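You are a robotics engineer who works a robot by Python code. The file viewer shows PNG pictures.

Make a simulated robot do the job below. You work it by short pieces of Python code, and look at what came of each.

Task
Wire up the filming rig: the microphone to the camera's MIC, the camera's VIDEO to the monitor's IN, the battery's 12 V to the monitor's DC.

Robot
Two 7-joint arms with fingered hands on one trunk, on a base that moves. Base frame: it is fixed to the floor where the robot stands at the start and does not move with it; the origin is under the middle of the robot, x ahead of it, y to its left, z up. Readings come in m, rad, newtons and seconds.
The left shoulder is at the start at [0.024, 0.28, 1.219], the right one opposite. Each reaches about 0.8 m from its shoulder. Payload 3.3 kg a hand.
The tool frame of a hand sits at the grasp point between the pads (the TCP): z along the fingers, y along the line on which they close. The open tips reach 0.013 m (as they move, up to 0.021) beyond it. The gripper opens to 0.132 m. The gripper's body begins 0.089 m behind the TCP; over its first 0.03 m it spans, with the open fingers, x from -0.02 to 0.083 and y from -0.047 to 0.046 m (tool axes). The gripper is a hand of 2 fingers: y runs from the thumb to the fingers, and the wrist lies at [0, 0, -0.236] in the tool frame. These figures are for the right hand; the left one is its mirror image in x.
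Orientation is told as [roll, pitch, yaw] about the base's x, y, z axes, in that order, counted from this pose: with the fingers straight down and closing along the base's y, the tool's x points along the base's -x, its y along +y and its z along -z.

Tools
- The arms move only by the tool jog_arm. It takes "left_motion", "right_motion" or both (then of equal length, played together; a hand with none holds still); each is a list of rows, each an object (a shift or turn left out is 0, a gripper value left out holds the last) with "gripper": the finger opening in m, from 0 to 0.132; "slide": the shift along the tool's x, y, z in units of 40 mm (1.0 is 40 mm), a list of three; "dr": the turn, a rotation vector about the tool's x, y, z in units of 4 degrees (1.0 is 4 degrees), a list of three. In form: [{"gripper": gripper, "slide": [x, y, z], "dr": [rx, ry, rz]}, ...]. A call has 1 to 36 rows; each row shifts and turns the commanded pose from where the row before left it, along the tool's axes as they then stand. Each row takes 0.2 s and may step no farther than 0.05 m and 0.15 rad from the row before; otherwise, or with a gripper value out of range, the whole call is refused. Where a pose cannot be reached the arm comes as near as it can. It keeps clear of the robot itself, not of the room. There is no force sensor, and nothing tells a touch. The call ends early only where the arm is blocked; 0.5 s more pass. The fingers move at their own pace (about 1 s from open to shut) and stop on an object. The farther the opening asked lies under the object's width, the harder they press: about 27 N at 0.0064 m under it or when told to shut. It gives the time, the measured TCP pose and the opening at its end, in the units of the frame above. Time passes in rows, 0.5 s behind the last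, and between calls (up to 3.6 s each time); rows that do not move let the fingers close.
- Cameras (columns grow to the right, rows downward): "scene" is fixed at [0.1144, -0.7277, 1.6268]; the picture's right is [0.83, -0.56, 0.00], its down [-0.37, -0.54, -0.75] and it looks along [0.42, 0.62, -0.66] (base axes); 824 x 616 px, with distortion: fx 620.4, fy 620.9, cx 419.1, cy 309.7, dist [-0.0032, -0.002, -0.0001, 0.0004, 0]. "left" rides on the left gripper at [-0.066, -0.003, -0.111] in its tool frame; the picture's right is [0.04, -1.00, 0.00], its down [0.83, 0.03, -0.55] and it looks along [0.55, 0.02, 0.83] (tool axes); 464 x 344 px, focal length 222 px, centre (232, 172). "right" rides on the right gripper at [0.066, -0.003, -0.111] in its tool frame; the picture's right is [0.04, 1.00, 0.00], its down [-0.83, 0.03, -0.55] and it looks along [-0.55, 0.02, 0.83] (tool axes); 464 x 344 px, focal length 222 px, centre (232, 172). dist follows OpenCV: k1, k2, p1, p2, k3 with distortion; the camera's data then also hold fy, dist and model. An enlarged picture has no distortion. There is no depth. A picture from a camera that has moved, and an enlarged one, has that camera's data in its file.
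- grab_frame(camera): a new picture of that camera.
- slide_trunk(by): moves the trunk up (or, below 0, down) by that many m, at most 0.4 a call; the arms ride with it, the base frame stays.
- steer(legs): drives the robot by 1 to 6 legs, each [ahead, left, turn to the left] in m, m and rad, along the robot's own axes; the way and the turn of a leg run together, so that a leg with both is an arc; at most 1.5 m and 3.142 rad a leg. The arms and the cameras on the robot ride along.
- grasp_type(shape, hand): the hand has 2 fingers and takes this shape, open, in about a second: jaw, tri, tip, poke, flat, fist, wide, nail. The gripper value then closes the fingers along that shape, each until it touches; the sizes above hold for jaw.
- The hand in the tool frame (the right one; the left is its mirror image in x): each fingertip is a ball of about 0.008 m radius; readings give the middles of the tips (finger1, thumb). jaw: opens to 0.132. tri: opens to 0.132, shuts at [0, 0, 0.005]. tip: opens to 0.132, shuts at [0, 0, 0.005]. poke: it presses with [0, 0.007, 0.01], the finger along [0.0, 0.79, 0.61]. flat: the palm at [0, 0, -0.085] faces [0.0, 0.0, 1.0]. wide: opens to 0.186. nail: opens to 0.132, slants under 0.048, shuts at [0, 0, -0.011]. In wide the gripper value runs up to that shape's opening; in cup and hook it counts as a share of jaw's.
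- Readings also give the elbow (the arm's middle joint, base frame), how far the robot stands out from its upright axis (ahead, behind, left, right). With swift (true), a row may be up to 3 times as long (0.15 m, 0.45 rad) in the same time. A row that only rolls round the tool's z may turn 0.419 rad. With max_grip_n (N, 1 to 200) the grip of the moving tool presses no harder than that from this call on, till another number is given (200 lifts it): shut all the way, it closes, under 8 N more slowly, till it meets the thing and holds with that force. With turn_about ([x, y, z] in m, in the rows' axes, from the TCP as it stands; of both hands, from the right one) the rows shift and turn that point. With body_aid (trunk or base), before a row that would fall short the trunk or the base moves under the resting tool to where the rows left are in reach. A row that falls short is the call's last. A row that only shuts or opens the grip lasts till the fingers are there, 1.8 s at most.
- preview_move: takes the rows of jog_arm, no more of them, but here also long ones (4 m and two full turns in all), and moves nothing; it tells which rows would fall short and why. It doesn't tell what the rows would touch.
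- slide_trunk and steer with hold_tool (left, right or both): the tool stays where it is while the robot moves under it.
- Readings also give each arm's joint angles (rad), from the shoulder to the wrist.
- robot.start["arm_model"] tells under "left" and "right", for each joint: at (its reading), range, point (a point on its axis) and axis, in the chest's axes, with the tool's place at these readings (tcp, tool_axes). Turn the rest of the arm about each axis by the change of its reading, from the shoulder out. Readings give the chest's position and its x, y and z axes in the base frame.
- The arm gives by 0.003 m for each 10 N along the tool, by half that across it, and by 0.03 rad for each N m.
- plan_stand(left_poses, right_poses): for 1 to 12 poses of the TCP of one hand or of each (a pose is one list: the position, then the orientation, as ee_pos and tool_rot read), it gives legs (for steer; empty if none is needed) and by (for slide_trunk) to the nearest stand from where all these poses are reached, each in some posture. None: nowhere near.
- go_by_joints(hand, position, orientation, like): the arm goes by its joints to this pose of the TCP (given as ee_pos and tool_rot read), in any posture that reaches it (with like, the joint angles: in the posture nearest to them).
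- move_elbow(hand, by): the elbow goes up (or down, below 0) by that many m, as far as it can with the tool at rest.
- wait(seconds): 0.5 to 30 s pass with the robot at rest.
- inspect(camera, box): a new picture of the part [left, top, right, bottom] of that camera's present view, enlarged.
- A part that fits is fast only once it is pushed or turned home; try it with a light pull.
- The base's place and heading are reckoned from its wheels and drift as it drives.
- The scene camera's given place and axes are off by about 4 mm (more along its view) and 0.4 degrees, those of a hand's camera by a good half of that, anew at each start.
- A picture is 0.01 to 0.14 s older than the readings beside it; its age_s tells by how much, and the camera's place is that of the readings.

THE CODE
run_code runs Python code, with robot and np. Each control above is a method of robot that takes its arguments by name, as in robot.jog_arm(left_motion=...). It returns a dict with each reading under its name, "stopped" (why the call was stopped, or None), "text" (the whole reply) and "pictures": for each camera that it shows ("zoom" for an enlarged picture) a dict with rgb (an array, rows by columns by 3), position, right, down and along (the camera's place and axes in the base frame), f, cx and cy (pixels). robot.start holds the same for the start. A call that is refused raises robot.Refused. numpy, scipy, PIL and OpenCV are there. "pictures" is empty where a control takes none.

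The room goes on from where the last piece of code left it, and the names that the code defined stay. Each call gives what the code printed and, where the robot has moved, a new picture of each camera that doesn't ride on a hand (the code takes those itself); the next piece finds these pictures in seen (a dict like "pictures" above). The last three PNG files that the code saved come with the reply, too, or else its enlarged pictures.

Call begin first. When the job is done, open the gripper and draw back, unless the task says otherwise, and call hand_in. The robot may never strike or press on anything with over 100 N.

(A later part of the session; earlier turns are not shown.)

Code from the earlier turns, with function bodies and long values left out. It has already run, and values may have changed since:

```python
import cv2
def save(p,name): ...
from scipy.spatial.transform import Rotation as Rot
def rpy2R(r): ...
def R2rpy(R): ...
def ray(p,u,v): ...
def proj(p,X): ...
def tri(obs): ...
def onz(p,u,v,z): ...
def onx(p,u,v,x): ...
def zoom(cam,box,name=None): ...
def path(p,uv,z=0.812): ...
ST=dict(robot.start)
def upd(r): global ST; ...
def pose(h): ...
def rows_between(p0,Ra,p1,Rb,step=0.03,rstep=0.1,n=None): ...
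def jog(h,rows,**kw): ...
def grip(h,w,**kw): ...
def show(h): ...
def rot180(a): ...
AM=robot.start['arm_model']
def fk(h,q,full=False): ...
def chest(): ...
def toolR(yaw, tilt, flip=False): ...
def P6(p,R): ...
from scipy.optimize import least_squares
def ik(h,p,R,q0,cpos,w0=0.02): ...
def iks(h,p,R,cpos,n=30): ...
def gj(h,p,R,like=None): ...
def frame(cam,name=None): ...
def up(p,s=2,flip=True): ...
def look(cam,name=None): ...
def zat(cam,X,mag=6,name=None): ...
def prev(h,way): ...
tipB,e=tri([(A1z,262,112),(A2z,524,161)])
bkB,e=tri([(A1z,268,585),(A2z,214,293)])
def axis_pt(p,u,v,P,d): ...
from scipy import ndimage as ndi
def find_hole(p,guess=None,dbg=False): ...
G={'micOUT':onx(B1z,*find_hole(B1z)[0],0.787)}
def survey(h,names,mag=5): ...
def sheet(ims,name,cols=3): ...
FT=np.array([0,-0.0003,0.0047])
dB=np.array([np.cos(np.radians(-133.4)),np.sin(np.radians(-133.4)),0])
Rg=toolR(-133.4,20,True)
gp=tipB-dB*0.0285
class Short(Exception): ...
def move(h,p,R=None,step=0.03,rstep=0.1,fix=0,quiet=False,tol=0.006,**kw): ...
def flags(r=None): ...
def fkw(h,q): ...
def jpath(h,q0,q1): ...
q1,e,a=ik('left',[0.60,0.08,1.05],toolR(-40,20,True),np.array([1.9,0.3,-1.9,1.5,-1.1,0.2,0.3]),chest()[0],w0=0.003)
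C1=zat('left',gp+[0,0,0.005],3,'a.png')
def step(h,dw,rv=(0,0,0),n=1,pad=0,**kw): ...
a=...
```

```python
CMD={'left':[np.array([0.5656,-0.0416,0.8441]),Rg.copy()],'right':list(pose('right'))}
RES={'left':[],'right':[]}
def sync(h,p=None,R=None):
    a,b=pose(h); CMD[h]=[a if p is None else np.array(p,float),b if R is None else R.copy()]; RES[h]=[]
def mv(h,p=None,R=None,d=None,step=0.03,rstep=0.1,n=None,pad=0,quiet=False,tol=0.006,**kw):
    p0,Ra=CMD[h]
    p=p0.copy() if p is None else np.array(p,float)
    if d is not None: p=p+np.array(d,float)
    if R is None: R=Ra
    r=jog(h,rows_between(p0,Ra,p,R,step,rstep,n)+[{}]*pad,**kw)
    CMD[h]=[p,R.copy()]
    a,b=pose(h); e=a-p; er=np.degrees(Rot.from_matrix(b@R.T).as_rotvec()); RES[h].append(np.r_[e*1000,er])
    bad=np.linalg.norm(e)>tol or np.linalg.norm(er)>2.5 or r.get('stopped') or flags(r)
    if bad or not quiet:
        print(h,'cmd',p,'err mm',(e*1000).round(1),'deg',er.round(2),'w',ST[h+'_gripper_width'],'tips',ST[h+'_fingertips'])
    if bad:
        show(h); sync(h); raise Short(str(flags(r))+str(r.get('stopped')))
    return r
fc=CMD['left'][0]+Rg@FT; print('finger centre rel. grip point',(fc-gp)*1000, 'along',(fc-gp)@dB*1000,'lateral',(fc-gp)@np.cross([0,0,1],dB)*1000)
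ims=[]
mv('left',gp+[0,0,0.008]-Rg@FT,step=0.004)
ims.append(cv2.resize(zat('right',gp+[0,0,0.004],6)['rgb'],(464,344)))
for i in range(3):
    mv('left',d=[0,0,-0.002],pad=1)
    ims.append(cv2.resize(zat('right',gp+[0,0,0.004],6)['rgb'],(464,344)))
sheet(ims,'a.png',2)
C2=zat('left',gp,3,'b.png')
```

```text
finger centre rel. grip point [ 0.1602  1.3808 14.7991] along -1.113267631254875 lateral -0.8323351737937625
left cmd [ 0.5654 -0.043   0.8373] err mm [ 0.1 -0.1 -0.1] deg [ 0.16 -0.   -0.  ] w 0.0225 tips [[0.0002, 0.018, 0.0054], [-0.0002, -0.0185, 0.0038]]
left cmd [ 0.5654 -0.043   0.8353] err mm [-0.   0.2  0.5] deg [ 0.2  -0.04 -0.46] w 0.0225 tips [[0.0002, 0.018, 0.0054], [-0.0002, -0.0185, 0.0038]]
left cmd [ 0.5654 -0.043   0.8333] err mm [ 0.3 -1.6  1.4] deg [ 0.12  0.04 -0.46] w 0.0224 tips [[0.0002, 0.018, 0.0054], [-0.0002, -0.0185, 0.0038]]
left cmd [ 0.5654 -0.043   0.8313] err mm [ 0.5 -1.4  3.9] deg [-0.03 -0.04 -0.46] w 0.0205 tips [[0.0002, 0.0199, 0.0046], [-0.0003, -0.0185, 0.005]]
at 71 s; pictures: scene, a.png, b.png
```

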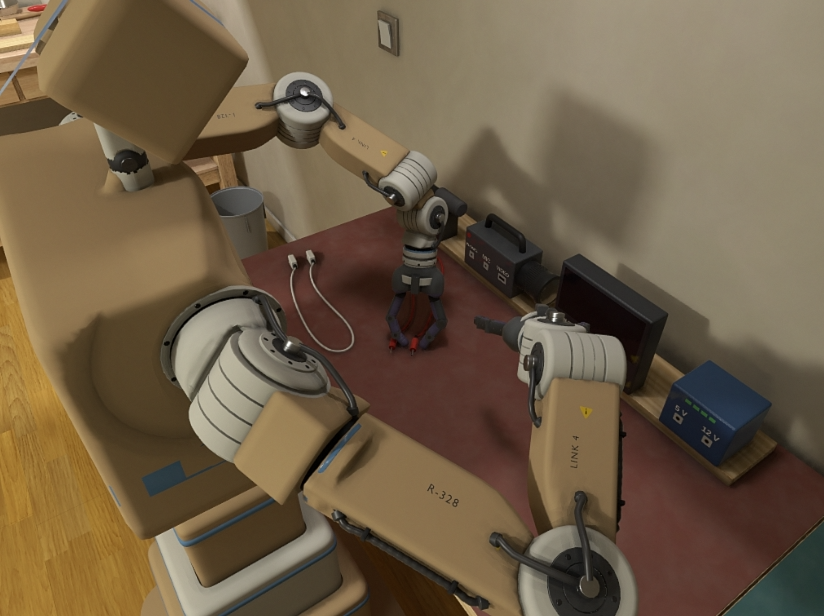

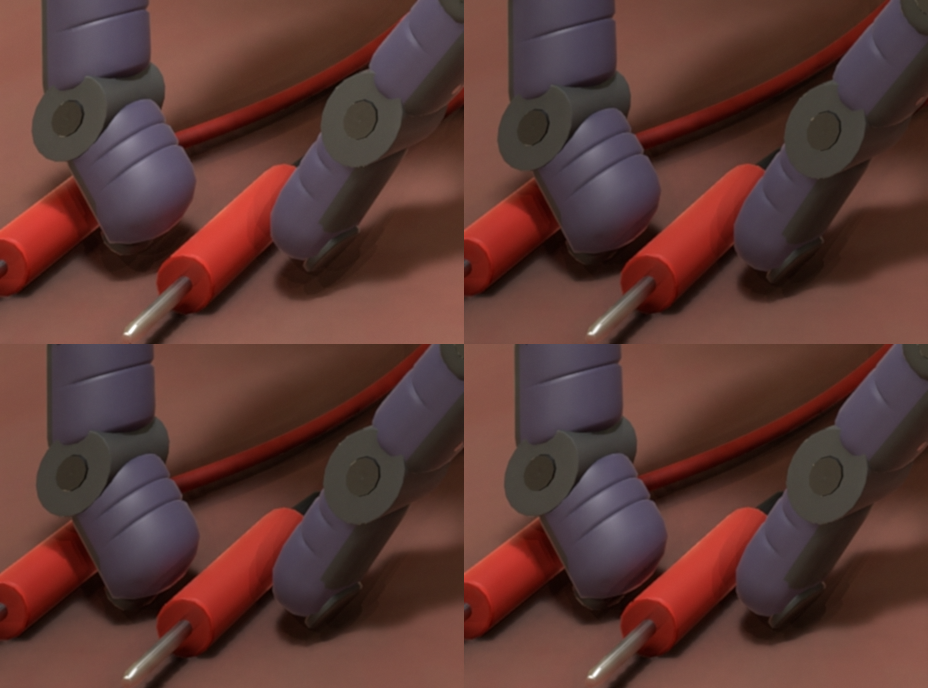

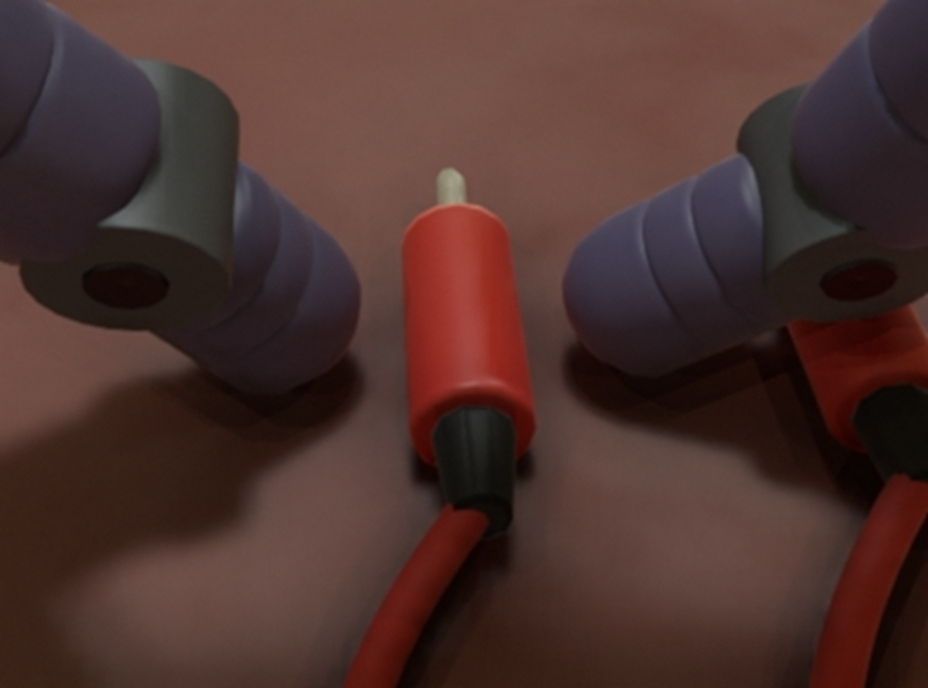

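```python
mv('left',d=[0,0,0.0028],pad=1)
jog('left',[{'gripper':0.0}],max_grip_n=15); jog('left',[{}]*3); print(ST['left_gripper_width'],ST['left_fingertips'])
ims=[cv2.resize(zat('right',gp+[0,0,0.006],6)['rgb'],(464,344)),cv2.resize(zat('left',gp,3)['rgb'],(464,344))]
mv('left',d=[0,0,0.015],step=0.004,pad=2)
ims+=[cv2.resize(zat('right',gp+[0,0,0.018],6)['rgb'],(464,344)),cv2.resize(zat('left',gp+[0,0,0.015],3)['rgb'],(464,344))]
sheet(ims,'a.png',2)
```

```text
left cmd [ 0.5654 -0.043   0.8341] err mm [ 0.6 -0.4  1.6] deg [ 0.   -0.   -0.48] w 0.0203 tips [[-0.0001, 0.0183, 0.0052], [0.0002, -0.019, 0.0055]]
0.0072 [[0.0003, 0.0098, 0.0054], [-0.0005, -0.012, 0.0047]]
left cmd [ 0.5654 -0.043   0.8491] err mm [-0.7 -1.3  1.2] deg [ 0.2  -0.04 -0.46] w 0.0076 tips [[0.0001, 0.0093, 0.0046], [-0.0005, -0.012, 0.0047]]
at 74 s; pictures: scene, a.png
```

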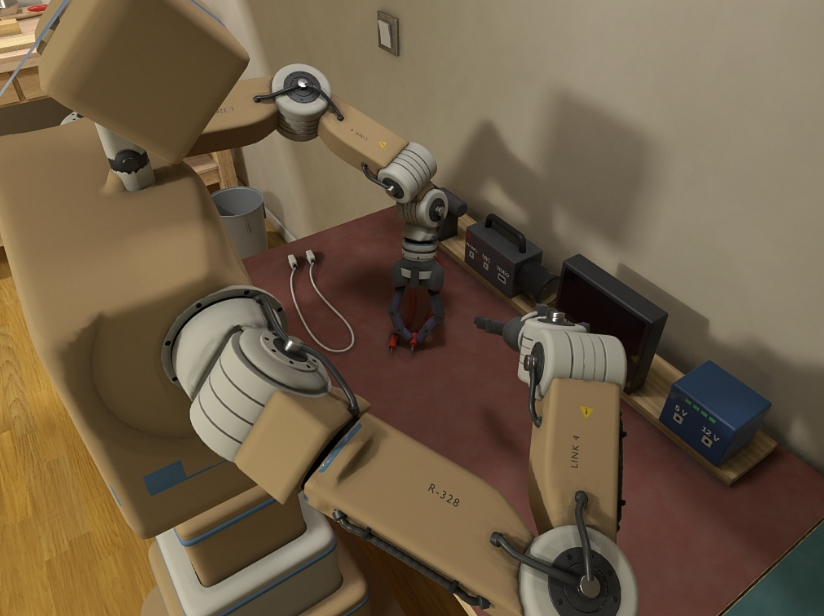

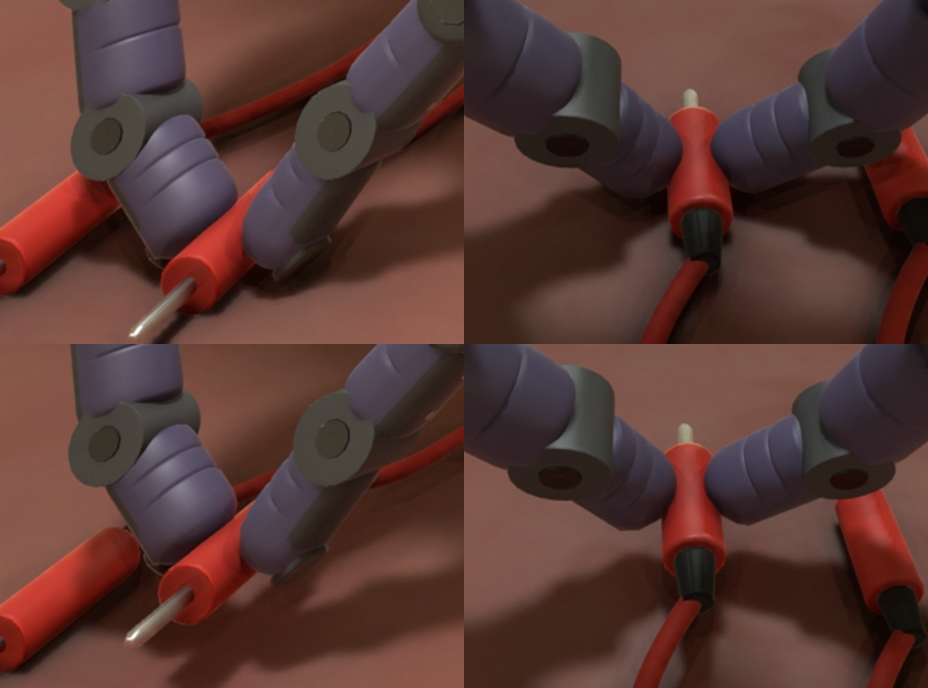

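```python
def inhand(h,mag=4,name=None):
    W,H=464,344; w,hh=W/mag,H/mag; u,v=(232,160)
    z=up(zoom(h,[u-w/2,v-hh/2,u+w/2,v+hh/2]))
    if name: save(z,name)
    return z
H1=inhand('left'); Q1=zat('right',gp+[0,0,0.018],6)
upd(robot.wait(seconds=8)); print(ST['left_gripper_width'],ST['left_fingertips'])
H2=inhand('left'); Q2=zat('right',gp+[0,0,0.018],6)
sheet([cv2.resize(x['rgb'],(464,344)) for x in (H1,H2,Q1,Q2)],'a.png',2)
print(np.abs(H1['rgb'].astype(int)-H2['rgb']).mean())
```

```text
0.0002 [[0.0, 0.0037, 0.0043], [0.0001, -0.0064, 0.0038]]
17.118340788726275
at 82 s; pictures: scene, a.png
```

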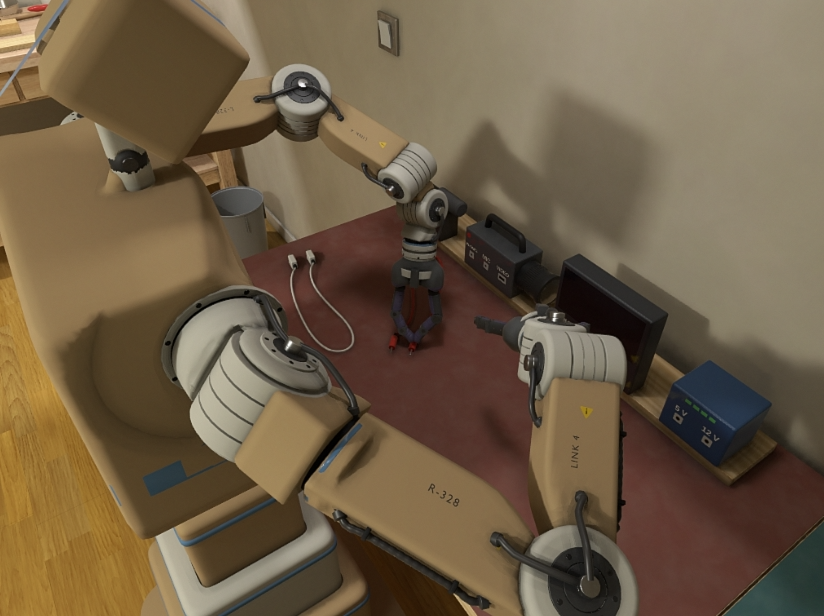

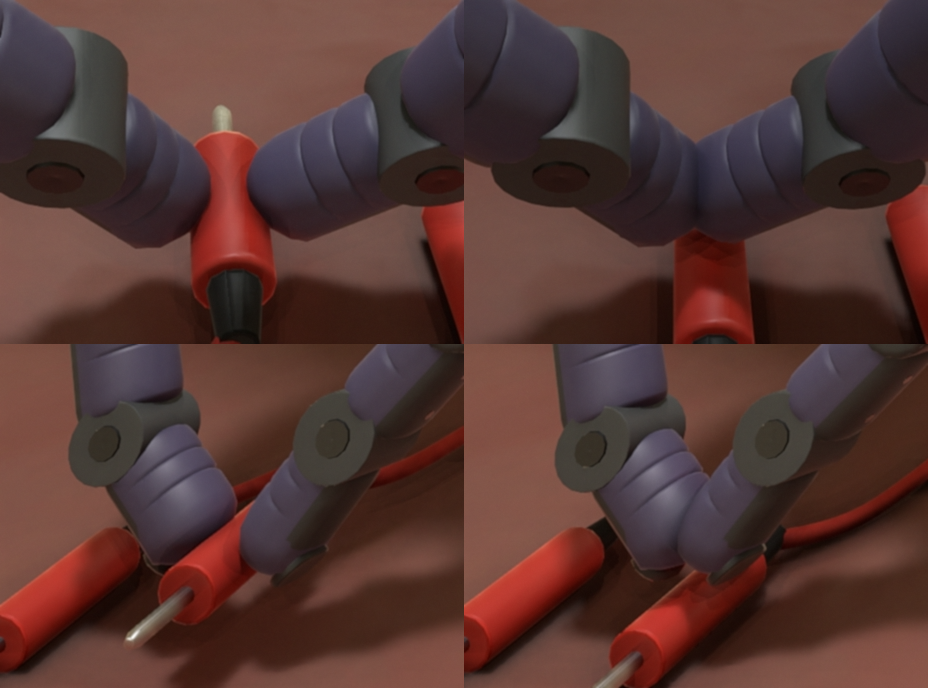

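```python
mv('left',d=[0,0,0.06],step=0.02)
upd(robot.grasp_type(shape='nail',hand='left'))
jog('left',[{'gripper':0.022}],max_grip_n=15); jog('left',[{}]*3); print(ST['left_gripper_width'],ST['left_fingertips'])
N1=zat('right',CMD['left'][0]+[0,0,0.01],4,'a.png')
D1=zat('left',gp,4.5,'b.png')
```

```text
left cmd [ 0.5654 -0.043   0.9091] err mm [ 0.2 -1.3  0.2] deg [ 0.16 -0.08 -0.44] w 0.0002 tips [[0.0, 0.0037, 0.0043], [0.0001, -0.0064, 0.0038]]
0.0219 [[0.0004, 0.0189, -0.0113], [-0.0004, -0.0195, -0.012]]
at 87 s; pictures: scene, a.png, b.png
```

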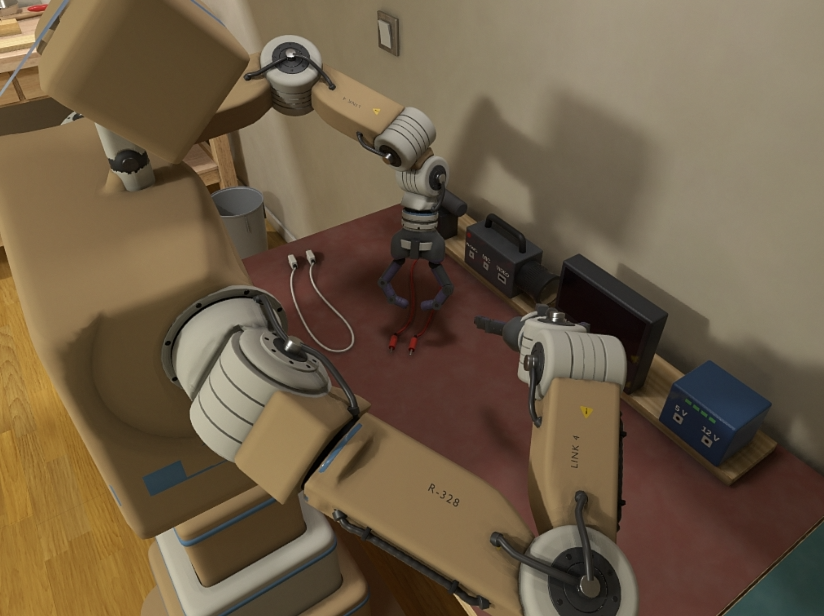

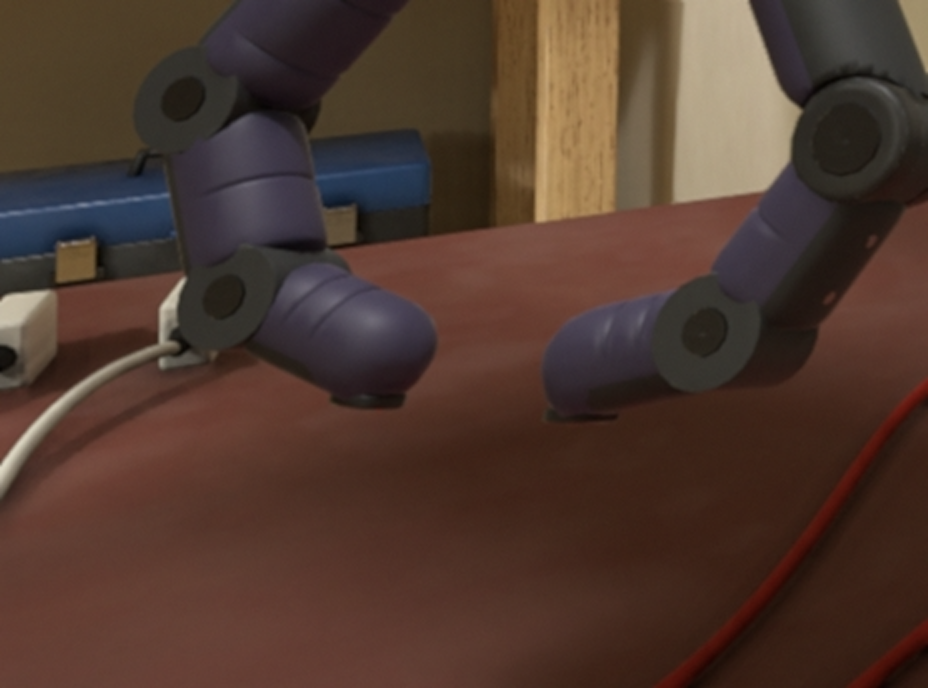

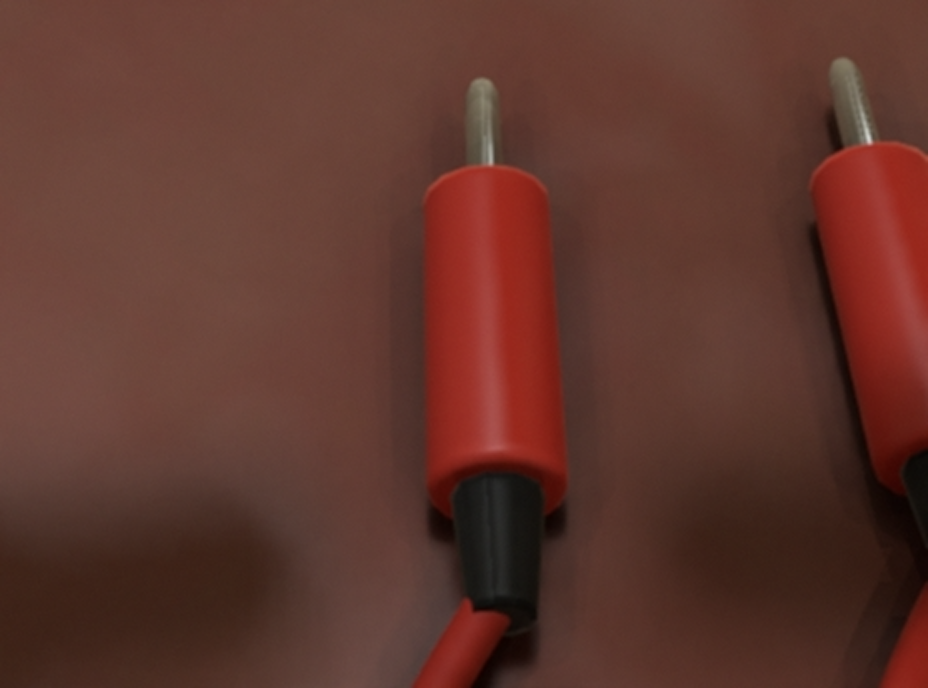

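```python
ZA=0.8262
def plug_on_table(p,tip,back,z=None):
    z=ZA if z is None else z
    a=onz(p,*tip,z); b=onz(p,*back,z); d=a-b; L=np.linalg.norm(d); d/=L
    yaw=np.degrees(np.arctan2(d[1],d[0])); print('tip',a,'back',b,'len',round(L*1000,1),'yaw',round(yaw,1)); return a,d,yaw
tp,dd,yw=plug_on_table(D1,(482,86),(503,615))
upd(robot.grasp_type(shape='jaw',hand='left')); jog('left',[{'gripper':0.022}],max_grip_n=6); jog('left',[{}]*3)
gp=tp-dd*0.0285; Rg=toolR(yw,20,True)
tc=gp-Rg@FT; tc[2]=0.8335
mv('left',tc+[0,0,0.015],Rg,step=0.015)
inhand('left',3,'a.png');
```

```text
tip [ 0.5437 -0.0617  0.8262] back [ 0.5798 -0.0255  0.8262] len 51.1 yaw -134.9
left cmd [ 0.5647 -0.0402  0.8485] err mm [ 1.4  0.3 -0.5] deg [-0.    0.15  0.01] w 0.0222 tips [[0.0006, 0.0199, 0.0051], [-0.0002, -0.0208, 0.0055]]
at 93 s; pictures: scene, a.png
```

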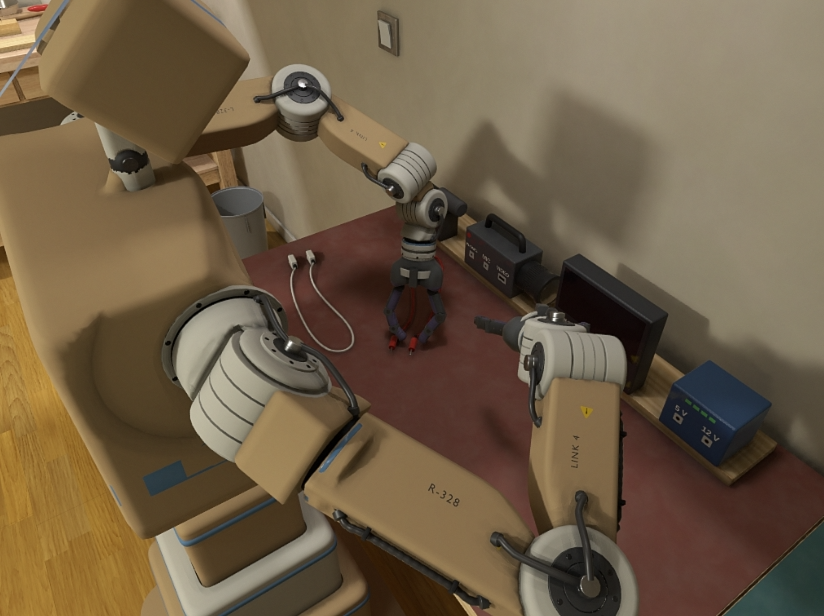

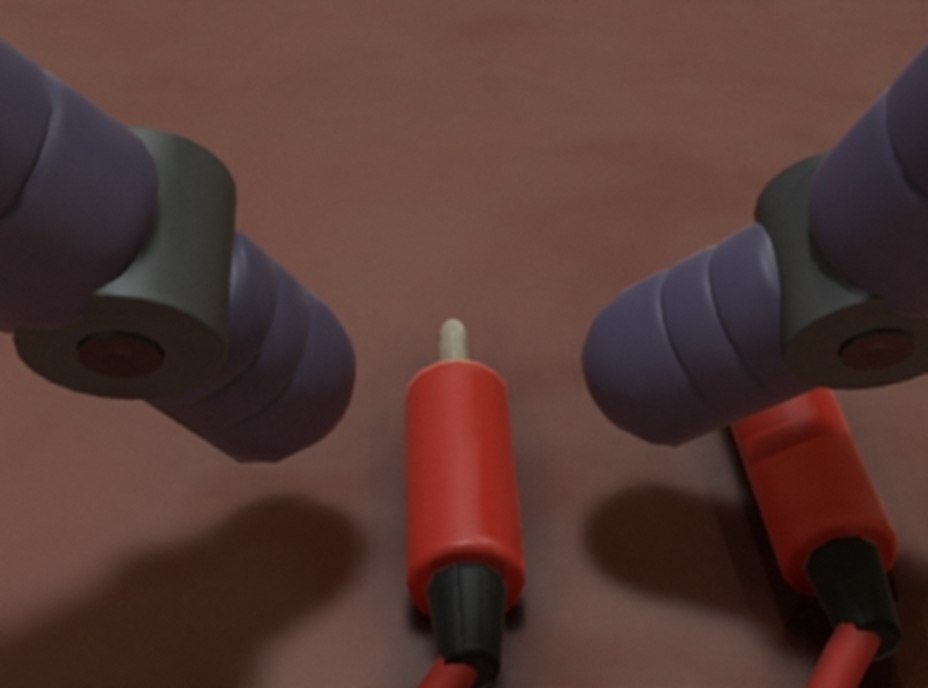

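```python
mv('left',tc,step=0.004,pad=1)
jog('left',[{'gripper':0.0}],max_grip_n=6); jog('left',[{}]*2); print(ST['left_gripper_width'],ST['left_fingertips'])
h0=inhand('left')
mv('left',d=[0,0,0.005],n=1)
mv('left',d=[0.04,-0.03,0],step=0.012)
h1=inhand('left')
upd(robot.wait(seconds=3)); print(ST['left_gripper_width'],ST['left_fingertips'])
h2=inhand('left')
mv('left',d=[0,0,-0.003],n=1,pad=1)
jog('left',[{'gripper':0.024}]); jog('left',[{}]*2)
mv('left',d=[0,0,0.06],step=0.015)
h3=look('left')
sheet([cv2.resize(x['rgb'],(464,344)) for x in (h0,h1,h2,h3)],'a.png',2)
D1=zat('left',gp+[0.04,-0.03,0],4,'b.png')
```

```text
left cmd [ 0.5647 -0.0402  0.8335] err mm [-0.3 -1.6  1.9] deg [-0.04  0.12 -0.08] w 0.023 tips [[0.0006, 0.0199, 0.0051], [-0.0002, -0.0208, 0.0055]]
0.0082 [[0.0004, 0.0117, 0.0052], [0.0004, -0.0117, 0.004]]
left cmd [ 0.5647 -0.0402  0.8385] err mm [ 0.8 -1.7 -0.8] deg [ 0.04  0.04 -0.03] w 0.0072 tips [[0.0004, 0.0117, 0.0052], [0.0004, -0.0117, 0.004]]
left cmd [ 0.6047 -0.0702  0.8385] err mm [ 0.6 -1.5  0.6] deg [ 0.07  0.23 -0.2 ] w 0.0057 tips [[0.0, 0.0082, 0.0038], [-0.0002, -0.0074, 0.0025]]
0.0052 [[0.0, 0.0082, 0.0038], [-0.0002, -0.0074, 0.0025]]
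left cmd [ 0.6047 -0.0702  0.8355] err mm [ 1.4 -2.1  3.6] deg [-0.08  0.08 -0.12] w 0.0056 tips [[0.0, 0.0082, 0.0038], [-0.0002, -0.0074, 0.0025]]
left cmd [ 0.6047 -0.0702  0.8955] err mm [-1.  -1.9  0.6] deg [ 0.   -0.   -0.01] w 0.0235 tips [[-0.0004, 0.02, 0.0049], [0.0005, -0.0214, 0.0049]]
at 105 s; pictures: scene, a.png, b.png
```

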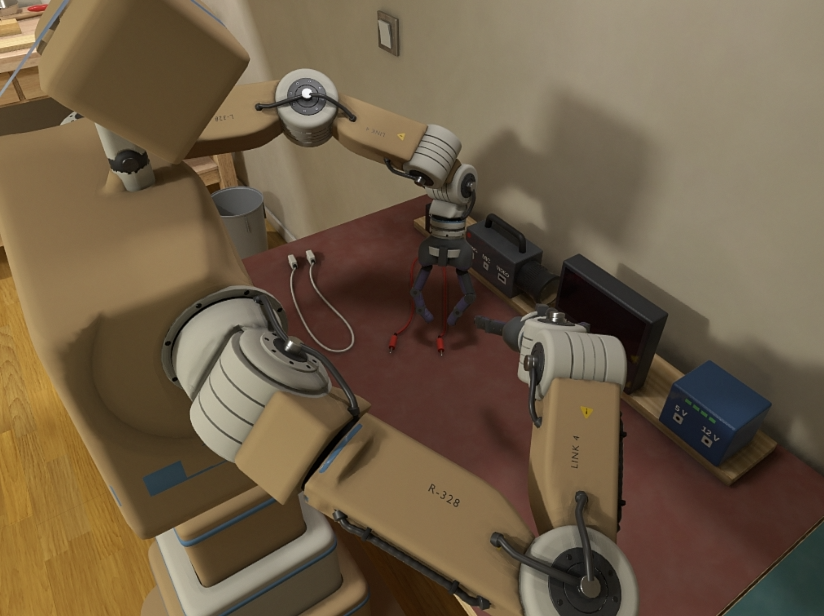

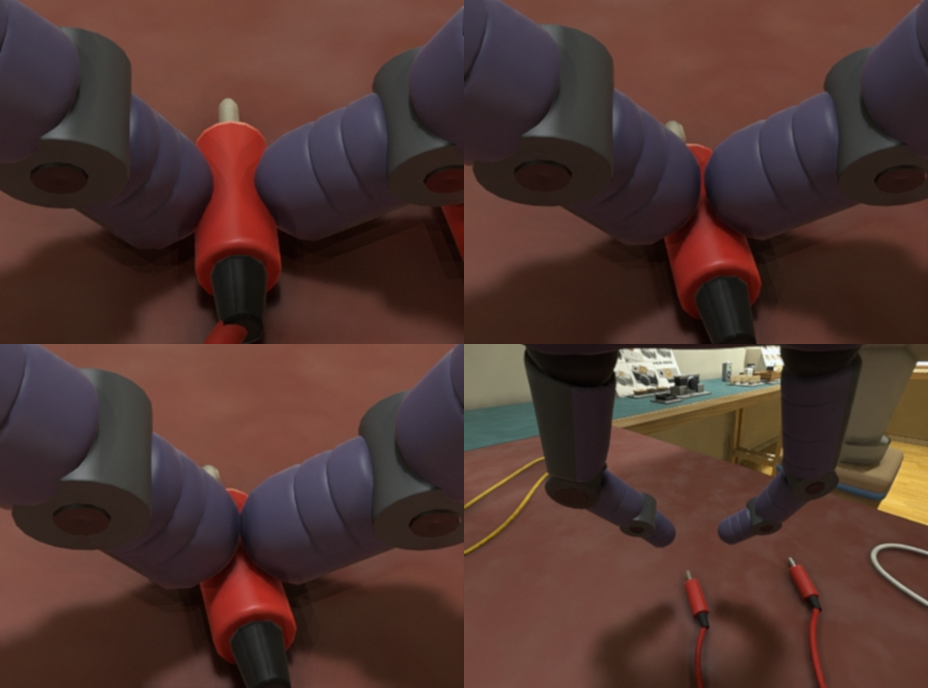

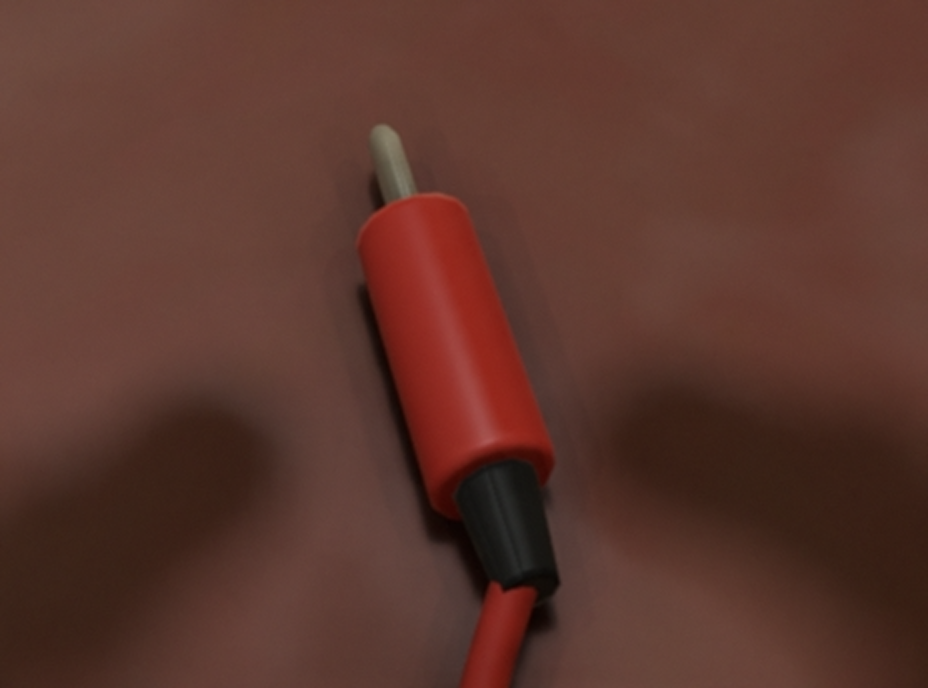

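```python
tp,dd,yw=plug_on_table(D1,(384,131),(530,586))
for cpos in [chest()[0],np.array([0.21,-0.08,1.2184]),np.array([0.21,-0.08,1.14]),np.array([0.21,-0.2,1.14])]:
    for tl in [0,8,15]:
        out=[]
        for nm in ['micOUT','MIC']:
            R=toolR(0,tl,True); p=G[nm]+[-0.016,0,0]-R@np.array([0,0,-0.008])
            q,e,a=ik('left',p,R,np.array([1.6,0.3,-2.0,0.9,-0.9,0.1,0.6]),cpos,w0=0.002); out.append((nm,round(e*1000,1),round(q[3],2)))
        print(cpos,tl,out)
```

```text
tip [ 0.5907 -0.0954  0.8262] back [ 0.6172 -0.0517  0.8262] len 51.1 yaw -121.2
[ 0.181  -0.0838  1.2232] 0 [('micOUT', np.float64(16.1), np.float64(0.38)), ('MIC', np.float64(24.6), np.float64(0.39))]
[ 0.181  -0.0838  1.2232] 8 [('micOUT', np.float64(3.7), np.float64(0.36)), ('MIC', np.float64(13.4), np.float64(0.37))]
[ 0.181  -0.0838  1.2232] 15 [('micOUT', np.float64(0.0), np.float64(0.64)), ('MIC', np.float64(3.7), np.float64(0.35))]
[ 0.21   -0.08    1.2184] 0 [('micOUT', np.float64(6.6), np.float64(0.42)), ('MIC', np.float64(15.1), np.float64(0.42))]
[ 0.21   -0.08    1.2184] 8 [('micOUT', np.float64(0.0), np.float64(0.63)), ('MIC', np.float64(4.1), np.float64(0.4))]
[ 0.21   -0.08    1.2184] 15 [('micOUT', np.float64(0.0), np.float64(0.99)), ('MIC', np.float64(0.0), np.float64(0.54))]
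[ 0.21 -0.08  1.14] 0 [('micOUT', np.float64(6.0), np.float64(0.49)), ('MIC', np.float64(13.1), np.float64(0.5))]
[ 0.21 -0.08  1.14] 8 [('micOUT', np.float64(0.0), np.float64(0.7)), ('MIC', np.float64(2.2), np.float64(0.48))]
[ 0.21 -0.08  1.14] 15 [('micOUT', np.float64(0.0), np.float64(1.06)), ('MIC', np.float64(0.0), np.float64(0.64))]
[ 0.21 -0.2   1.14] 0 [('micOUT', np.float64(10.8), np.float64(0.45)), ('MIC', np.float64(5.8), np.float64(0.51))]
[ 0.21 -0.2   1.14] 8 [('micOUT', np.float64(0.0), np.float64(0.62)), ('MIC', np.float64(0.0), np.float64(0.67))]
[ 0.21 -0.2   1.14] 15 [('micOUT', np.float64(0.0), np.float64(0.92)), ('MIC', np.float64(0.0), np.float64(1.04))]
at 105 s; pictures: none, as the robot has not moved
```

```python
C0=np.array(robot.start['chest axes']).T
def ik2(h,p,R,q0,base,w0=0.002,dz=0):
    Rz=Rot.from_euler('z',base[2],degrees=True).as_matrix(); cpos=np.array([base[0],base[1],1.2184+dz])+Rz@[0.007,0,0]
    lo,hi=np.array(AM[h]['range']).T; C=Rz@C0
    pl=C.T@(np.array(p)-cpos); Rl=C.T@R; mid=(lo+hi)/2; half=(hi-lo)/2
    def f(q):
        a,b=fk(h,q); return np.r_[(a-pl)*10,Rot.from_matrix(b.T@Rl).as_rotvec()*2,(q-q0)*w0,0.01*((q-mid)/half)**4]
    s=least_squares(f,np.clip(q0,lo+.06,hi-.06),bounds=(lo+.05,hi-.05)); e=f(s.x); q=s.x
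    pts=fk(h,q,True)[2]
    return q,np.linalg.norm(e[:3])/10,min((q-lo).min(),(hi-q).min()),C@pts[3]+cpos
def chain(h,way,base,q=None,dz=0):
    q=np.array(ST[h+'_joint angles']) if q is None else np.array(q,float)
    for p,R in way:
        q,e,m,el=ik2(h,p,R,q,base,dz=dz); print('  ',np.array(p).round(3),'e',round(e*1000,1),'margin',round(m,2),q.round(2),'elbow',el.round(2))
    return q
for base in [(0.173,-0.085,-20),(0.173,-0.085,-30)]:
    print(base)
    chain('left',[([0.605,-0.07,0.82],toolR(-121,0,True)),([0.62,0.1,0.86],toolR(-60,0,True)),([0.763,0.207,0.866],toolR(0,0,True)),([0.535,-0.015,0.82],toolR(-133,0,True)),([0.62,0.0,0.86],toolR(-60,0,True)),([0.763,0.02,0.866],toolR(0,0,True))],base)
print(ST['stands out'],ST['chest position'])
```

```text
(0.173, -0.085, -20)
   [ 0.605 -0.07   0.82 ] e 0.0 margin 0.37 [ 1.62  0.22 -2.05  1.49 -1.1   0.06 -0.48] elbow [0.58 0.11 1.21]
   [0.62 0.1  0.86] e 0.0 margin 0.3 [ 1.77  0.8  -2.09  1.89 -1.17  0.    0.37] elbow [0.56 0.28 1.25]
   [0.763 0.207 0.866] e 0.0 margin 0.26 [ 1.69  0.73 -2.12  0.97 -1.2   0.33  0.63] elbow [0.57 0.26 1.23]
   [ 0.535 -0.015  0.82 ] e 0.0 margin 0.36 [ 1.64  0.38 -2.07  1.96 -1.11 -0.14 -0.44] elbow [0.58 0.16 1.22]
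   [0.62 0.   0.86] e 0.0 margin 0.34 [ 1.75  0.46 -2.07  1.72 -1.13  0.08  0.54] elbow [0.58 0.18 1.25]
   [0.763 0.02  0.866] e 0.0 margin 0.29 [ 1.64  0.21 -2.2   0.7  -1.18  0.5   0.92] elbow [0.58 0.11 1.22]
(0.173, -0.085, -30)
   [ 0.605 -0.07   0.82 ] e 0.0 margin 0.36 [ 1.63  0.48 -2.06  1.76 -1.11 -0.05 -0.32] elbow [0.62 0.11 1.22]
   [0.62 0.1  0.86] e 0.0 margin 0.24 [ 1.79  1.1  -2.1   2.11 -1.23 -0.1   0.45] elbow [0.59 0.28 1.24]
   [0.763 0.207 0.866] e 0.0 margin 0.22 [ 1.76  1.12 -2.09  1.3  -1.24  0.17  0.71] elbow [0.59 0.29 1.23]
   [ 0.535 -0.015  0.82 ] e 0.0 margin 0.33 [ 1.62  0.59 -2.09  2.17 -1.13 -0.25 -0.28] elbow [0.63 0.14 1.21]
   [0.62 0.   0.86] e 0.0 margin 0.31 [ 1.77  0.73 -2.09  1.97 -1.16 -0.02  0.67] elbow [0.62 0.18 1.25]
   [0.763 0.02  0.866] e 0.0 margin 0.29 [ 1.72  0.64 -2.1   1.22 -1.18  0.25  1.12] elbow [0.63 0.16 1.24]
[0.54, 0.288, 0.34, 0.601] [0.181, -0.0838, 1.2232]
at 105 s; pictures: none, as the robot has not moved
```

```python
mv('left',d=[0,0,0.04],R=toolR(-121,5,True))
r=upd(robot.steer(legs=[[0,0,float(np.radians(-25))]])); print(ST['robot x, y, heading'],flags()); sync('left'); sync('right'); show('left'); show('right')
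upd(robot.grasp_type(shape='nail',hand='left'))
jog('left',[{'gripper':0.022}],max_grip_n=10)
gp=tp-dd*0.0285; Rg=toolR(yw,0,True)
FN=np.array([0,-0.0003,-0.0113])
mv('left',gp+[0,0,0.05]-Rg@FN,Rg); show('left')
D1=zat('left',gp,4,'a.png')
look('right','b.png');
```

```text
left cmd [ 0.6047 -0.0702  0.9355] err mm [-2.  -0.   1.2] deg [0.02 0.12 0.  ] w 0.0235 tips [[-0.0004, 0.02, 0.0049], [0.0005, -0.0214, 0.0049]]
[0.1694, -0.0798, -0.44] []
left [ 0.5661 -0.2573  0.936 ] [ 0.1  5.2 33.3] w 0.0235 q [1.876, -0.244, -2.117, 1.035, -1.086, 0.607, -0.757]
right [ 0.4945 -0.4452  1.0192] [ -0.1 -55.   24.6] w 0.1314 q [0.894, 1.056, -0.745, 2.168, -0.935, -0.199, -0.061]
left cmd [ 0.6052 -0.0708  0.8649] err mm [ 1.1 -1.   0.5] deg [ 0.08  0.02 -0.29] w 0.0222 tips [[-0.0002, 0.0191, -0.011], [-0.0001, -0.0194, -0.0124]]
left [ 0.6063 -0.0718  0.8654] [ 0.1 -0.1 58.5] w 0.0222 q [1.759, 0.367, -2.063, 1.73, -1.121, 0.087, -0.332]
at 115 s; pictures: scene, a.png, b.png
```

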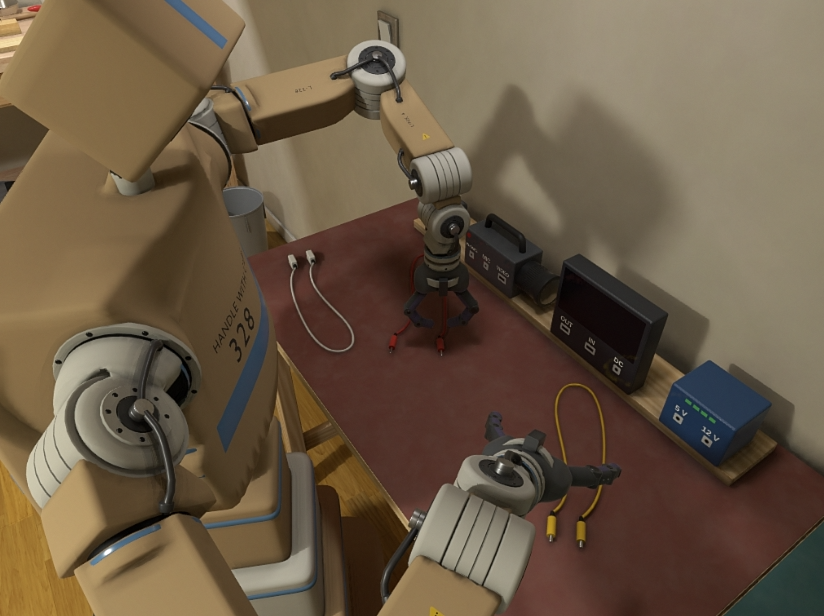

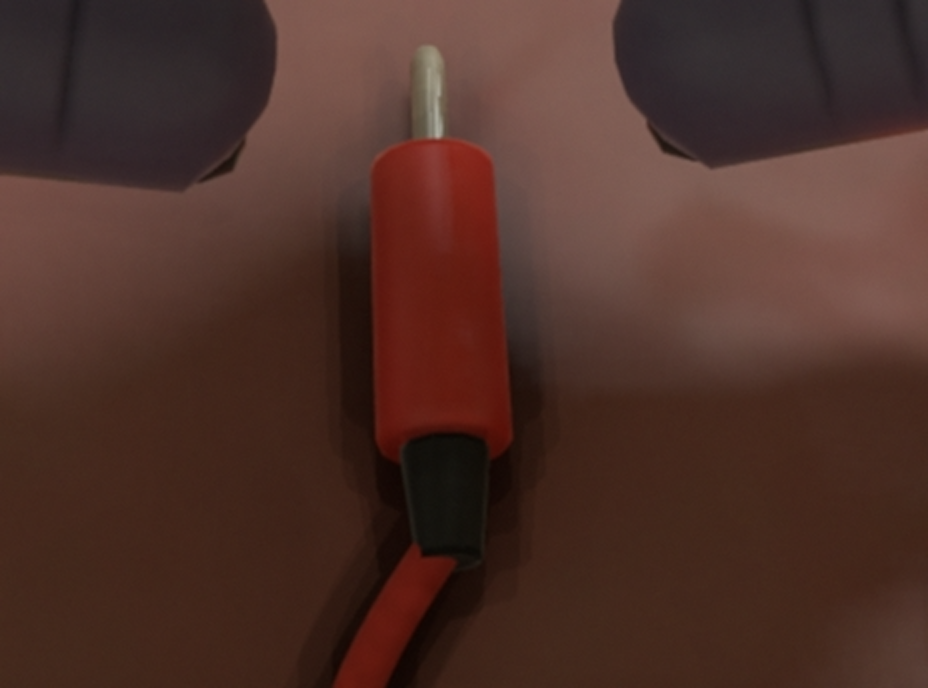

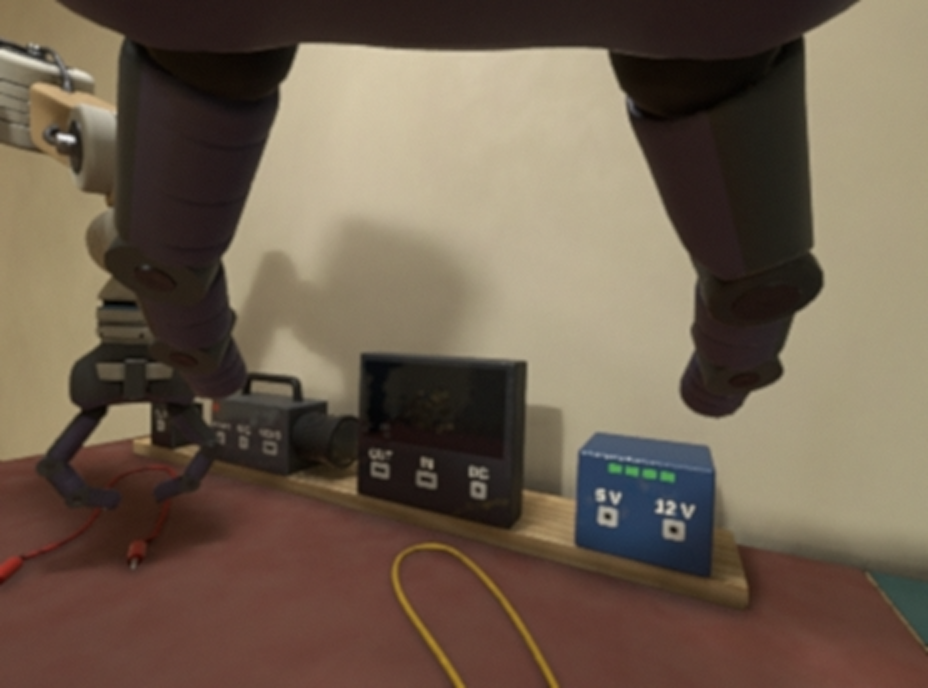

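```python
prev('right',[([0.62,-0.28,0.885],toolR(65,50))])
mv('right',[0.62,-0.28,0.885],toolR(65,50)); show('right')
tp,dd,yw=plug_on_table(D1,(428,54),(454,556))
gp=tp-dd*0.029; Rg=toolR(yw,0,True)
tc=gp-Rg@FN; tc[2]=0.8205+0.0095-0.0113+0.004
mv('left',tc,Rg,step=0.01)
ims=[cv2.resize(zat('right',gp+[0,0,0.006],6)['rgb'],(464,344))]
for i in range(3):
    mv('left',d=[0,0,-0.0017],pad=1)
    ims.append(cv2.resize(zat('right',gp+[0,0,0.006],6)['rgb'],(464,344)))
sheet(ims,'a.png',2)
C2=zat('left',gp,3,'b.png')
```

```text
4 every row is in reach
right fingertips at the last pose, as now bent (base frame): [[0.556, -0.245, 0.882], [0.691, -0.308, 0.883]]
right cmd [ 0.62  -0.28   0.885] err mm [ 1.5 -0.5  0. ] deg [ 0.12  0.07 -0.01] w 0.1314 tips [[-0.0002, 0.0736, 0.0053], [0.0003, -0.075, 0.0045]]
right [ 0.6215 -0.2805  0.885 ] [  0.2 -50.1  64.9] w 0.1314 q [1.232, 0.15, -1.276, 0.794, -1.028, 0.34, -1.028]
tip [ 0.5907 -0.099   0.8262] back [ 0.6171 -0.0554  0.8262] len 51.0 yaw -121.1
left cmd [ 0.6055 -0.074   0.8227] err mm [ 3.  -1.  -0.1] deg [ 0.08  0.02 -0.37] w 0.0222 tips [[-0.0002, 0.0191, -0.011], [-0.0001, -0.0194, -0.0124]]
left cmd [ 0.6055 -0.074   0.821 ] err mm [ 0.3 -0.4 -0.5] deg [ 0.08  0.02 -0.37] w 0.0222 tips [[-0.0002, 0.0191, -0.011], [-0.0001, -0.0194, -0.0124]]
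left cmd [ 0.6055 -0.074   0.8193] err mm [ 1.4 -2.4  0.4] deg [ 0.08  0.02 -0.37] w 0.0222 tips [[-0.0002, 0.0191, -0.011], [-0.0001, -0.0194, -0.0124]]
left cmd [ 0.6055 -0.074   0.8176] err mm [ 1.8 -0.9  0.3] deg [ 0.08  0.02 -0.37] w 0.0222 tips [[-0.0002, 0.0191, -0.011], [-0.0001, -0.0194, -0.0124]]
at 121 s; pictures: scene, a.png, b.png
```

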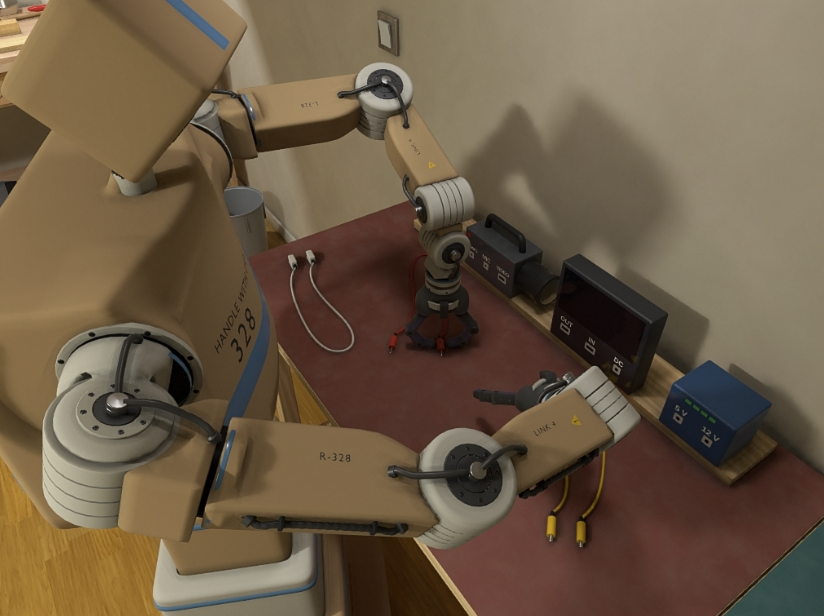

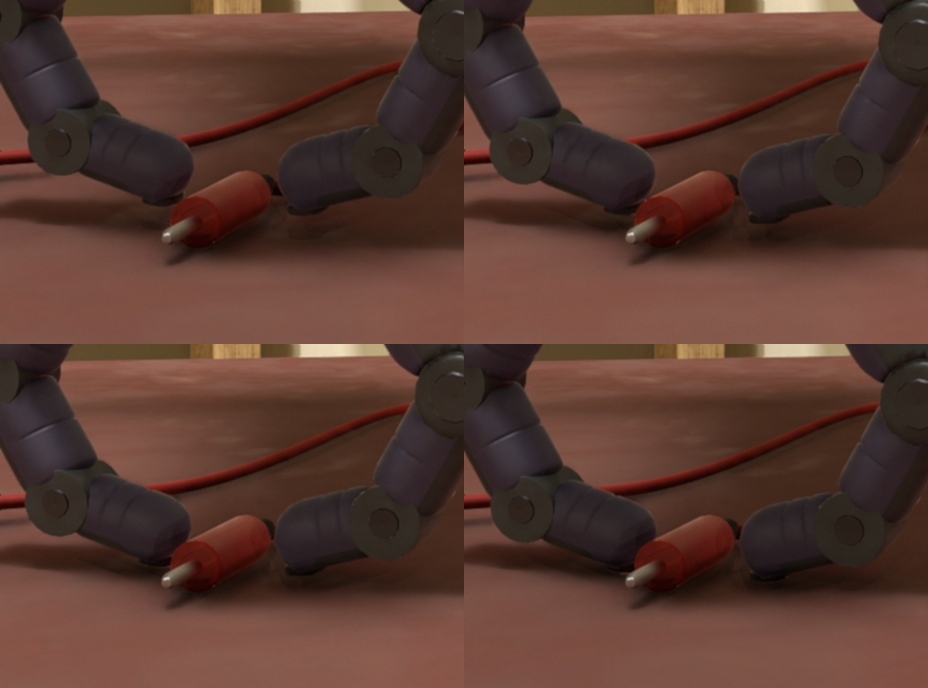

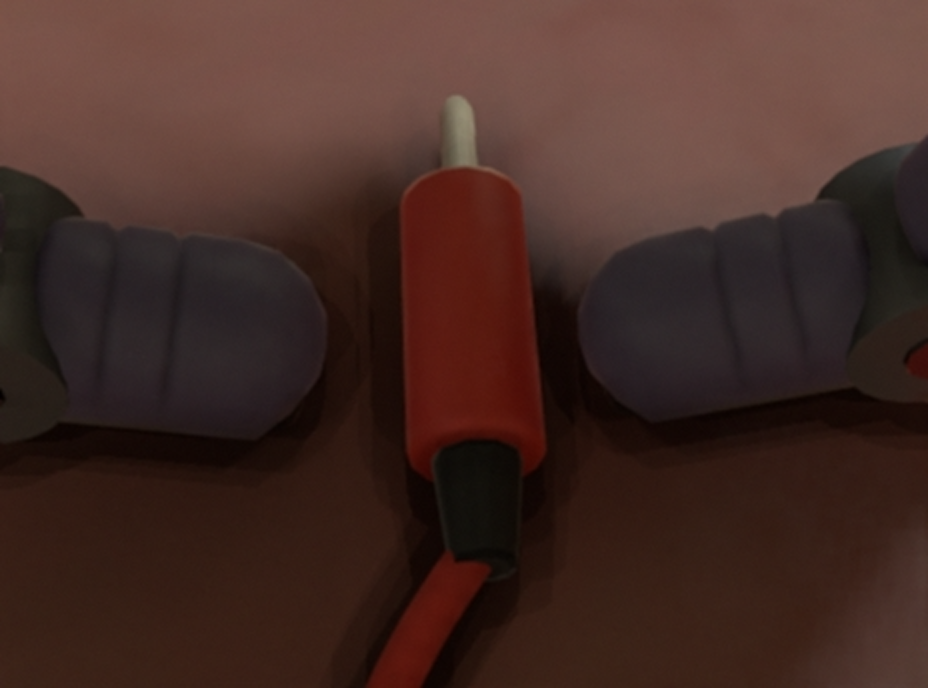

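```python
def small(p): return cv2.resize(p['rgb'],(464,344),interpolation=cv2.INTER_AREA)
rt=np.cross(dd,[0,0,1])
mv('left',d=rt*0.0013,pad=1)
jog('left',[{'gripper':0.0}],max_grip_n=5); jog('left',[{}]*3); print(ST['left_gripper_width'],ST['left_fingertips'])
ims=[small(zat('right',gp+[0,0,0.006],6)),small(inhand('left',3))]
mv('left',d=[0,0,0.012],step=0.006,pad=2)
ims+=[small(zat('right',gp+[0,0,0.012],6)),small(inhand('left',3))]
upd(robot.wait(seconds=8)); print(ST['left_gripper_width'],ST['left_fingertips'])
ims+=[small(zat('right',gp+[0,0,0.012],6)),small(inhand('left',3))]
sheet(ims,'a.png',2)
```

```text
left cmd [ 0.6043 -0.0734  0.8176] err mm [ 0.6 -1.3  0.6] deg [ 0.08  0.02 -0.37] w 0.0222 tips [[-0.0002, 0.0191, -0.011], [-0.0001, -0.0194, -0.0124]]
0.0079 [[0.0001, 0.0101, -0.0112], [0.0004, -0.0135, -0.0114]]
left cmd [ 0.6043 -0.0734  0.8296] err mm [ 1.3 -0.9 -0.2] deg [ 0.08  0.02 -0.37] w 0.0001 tips [[0.0, 0.005, -0.0109], [-0.0008, -0.0081, -0.0105]]
0.0001 [[0.001, 0.0055, -0.0109], [0.0001, -0.0077, -0.012]]
at 134 s; pictures: scene, a.png
```

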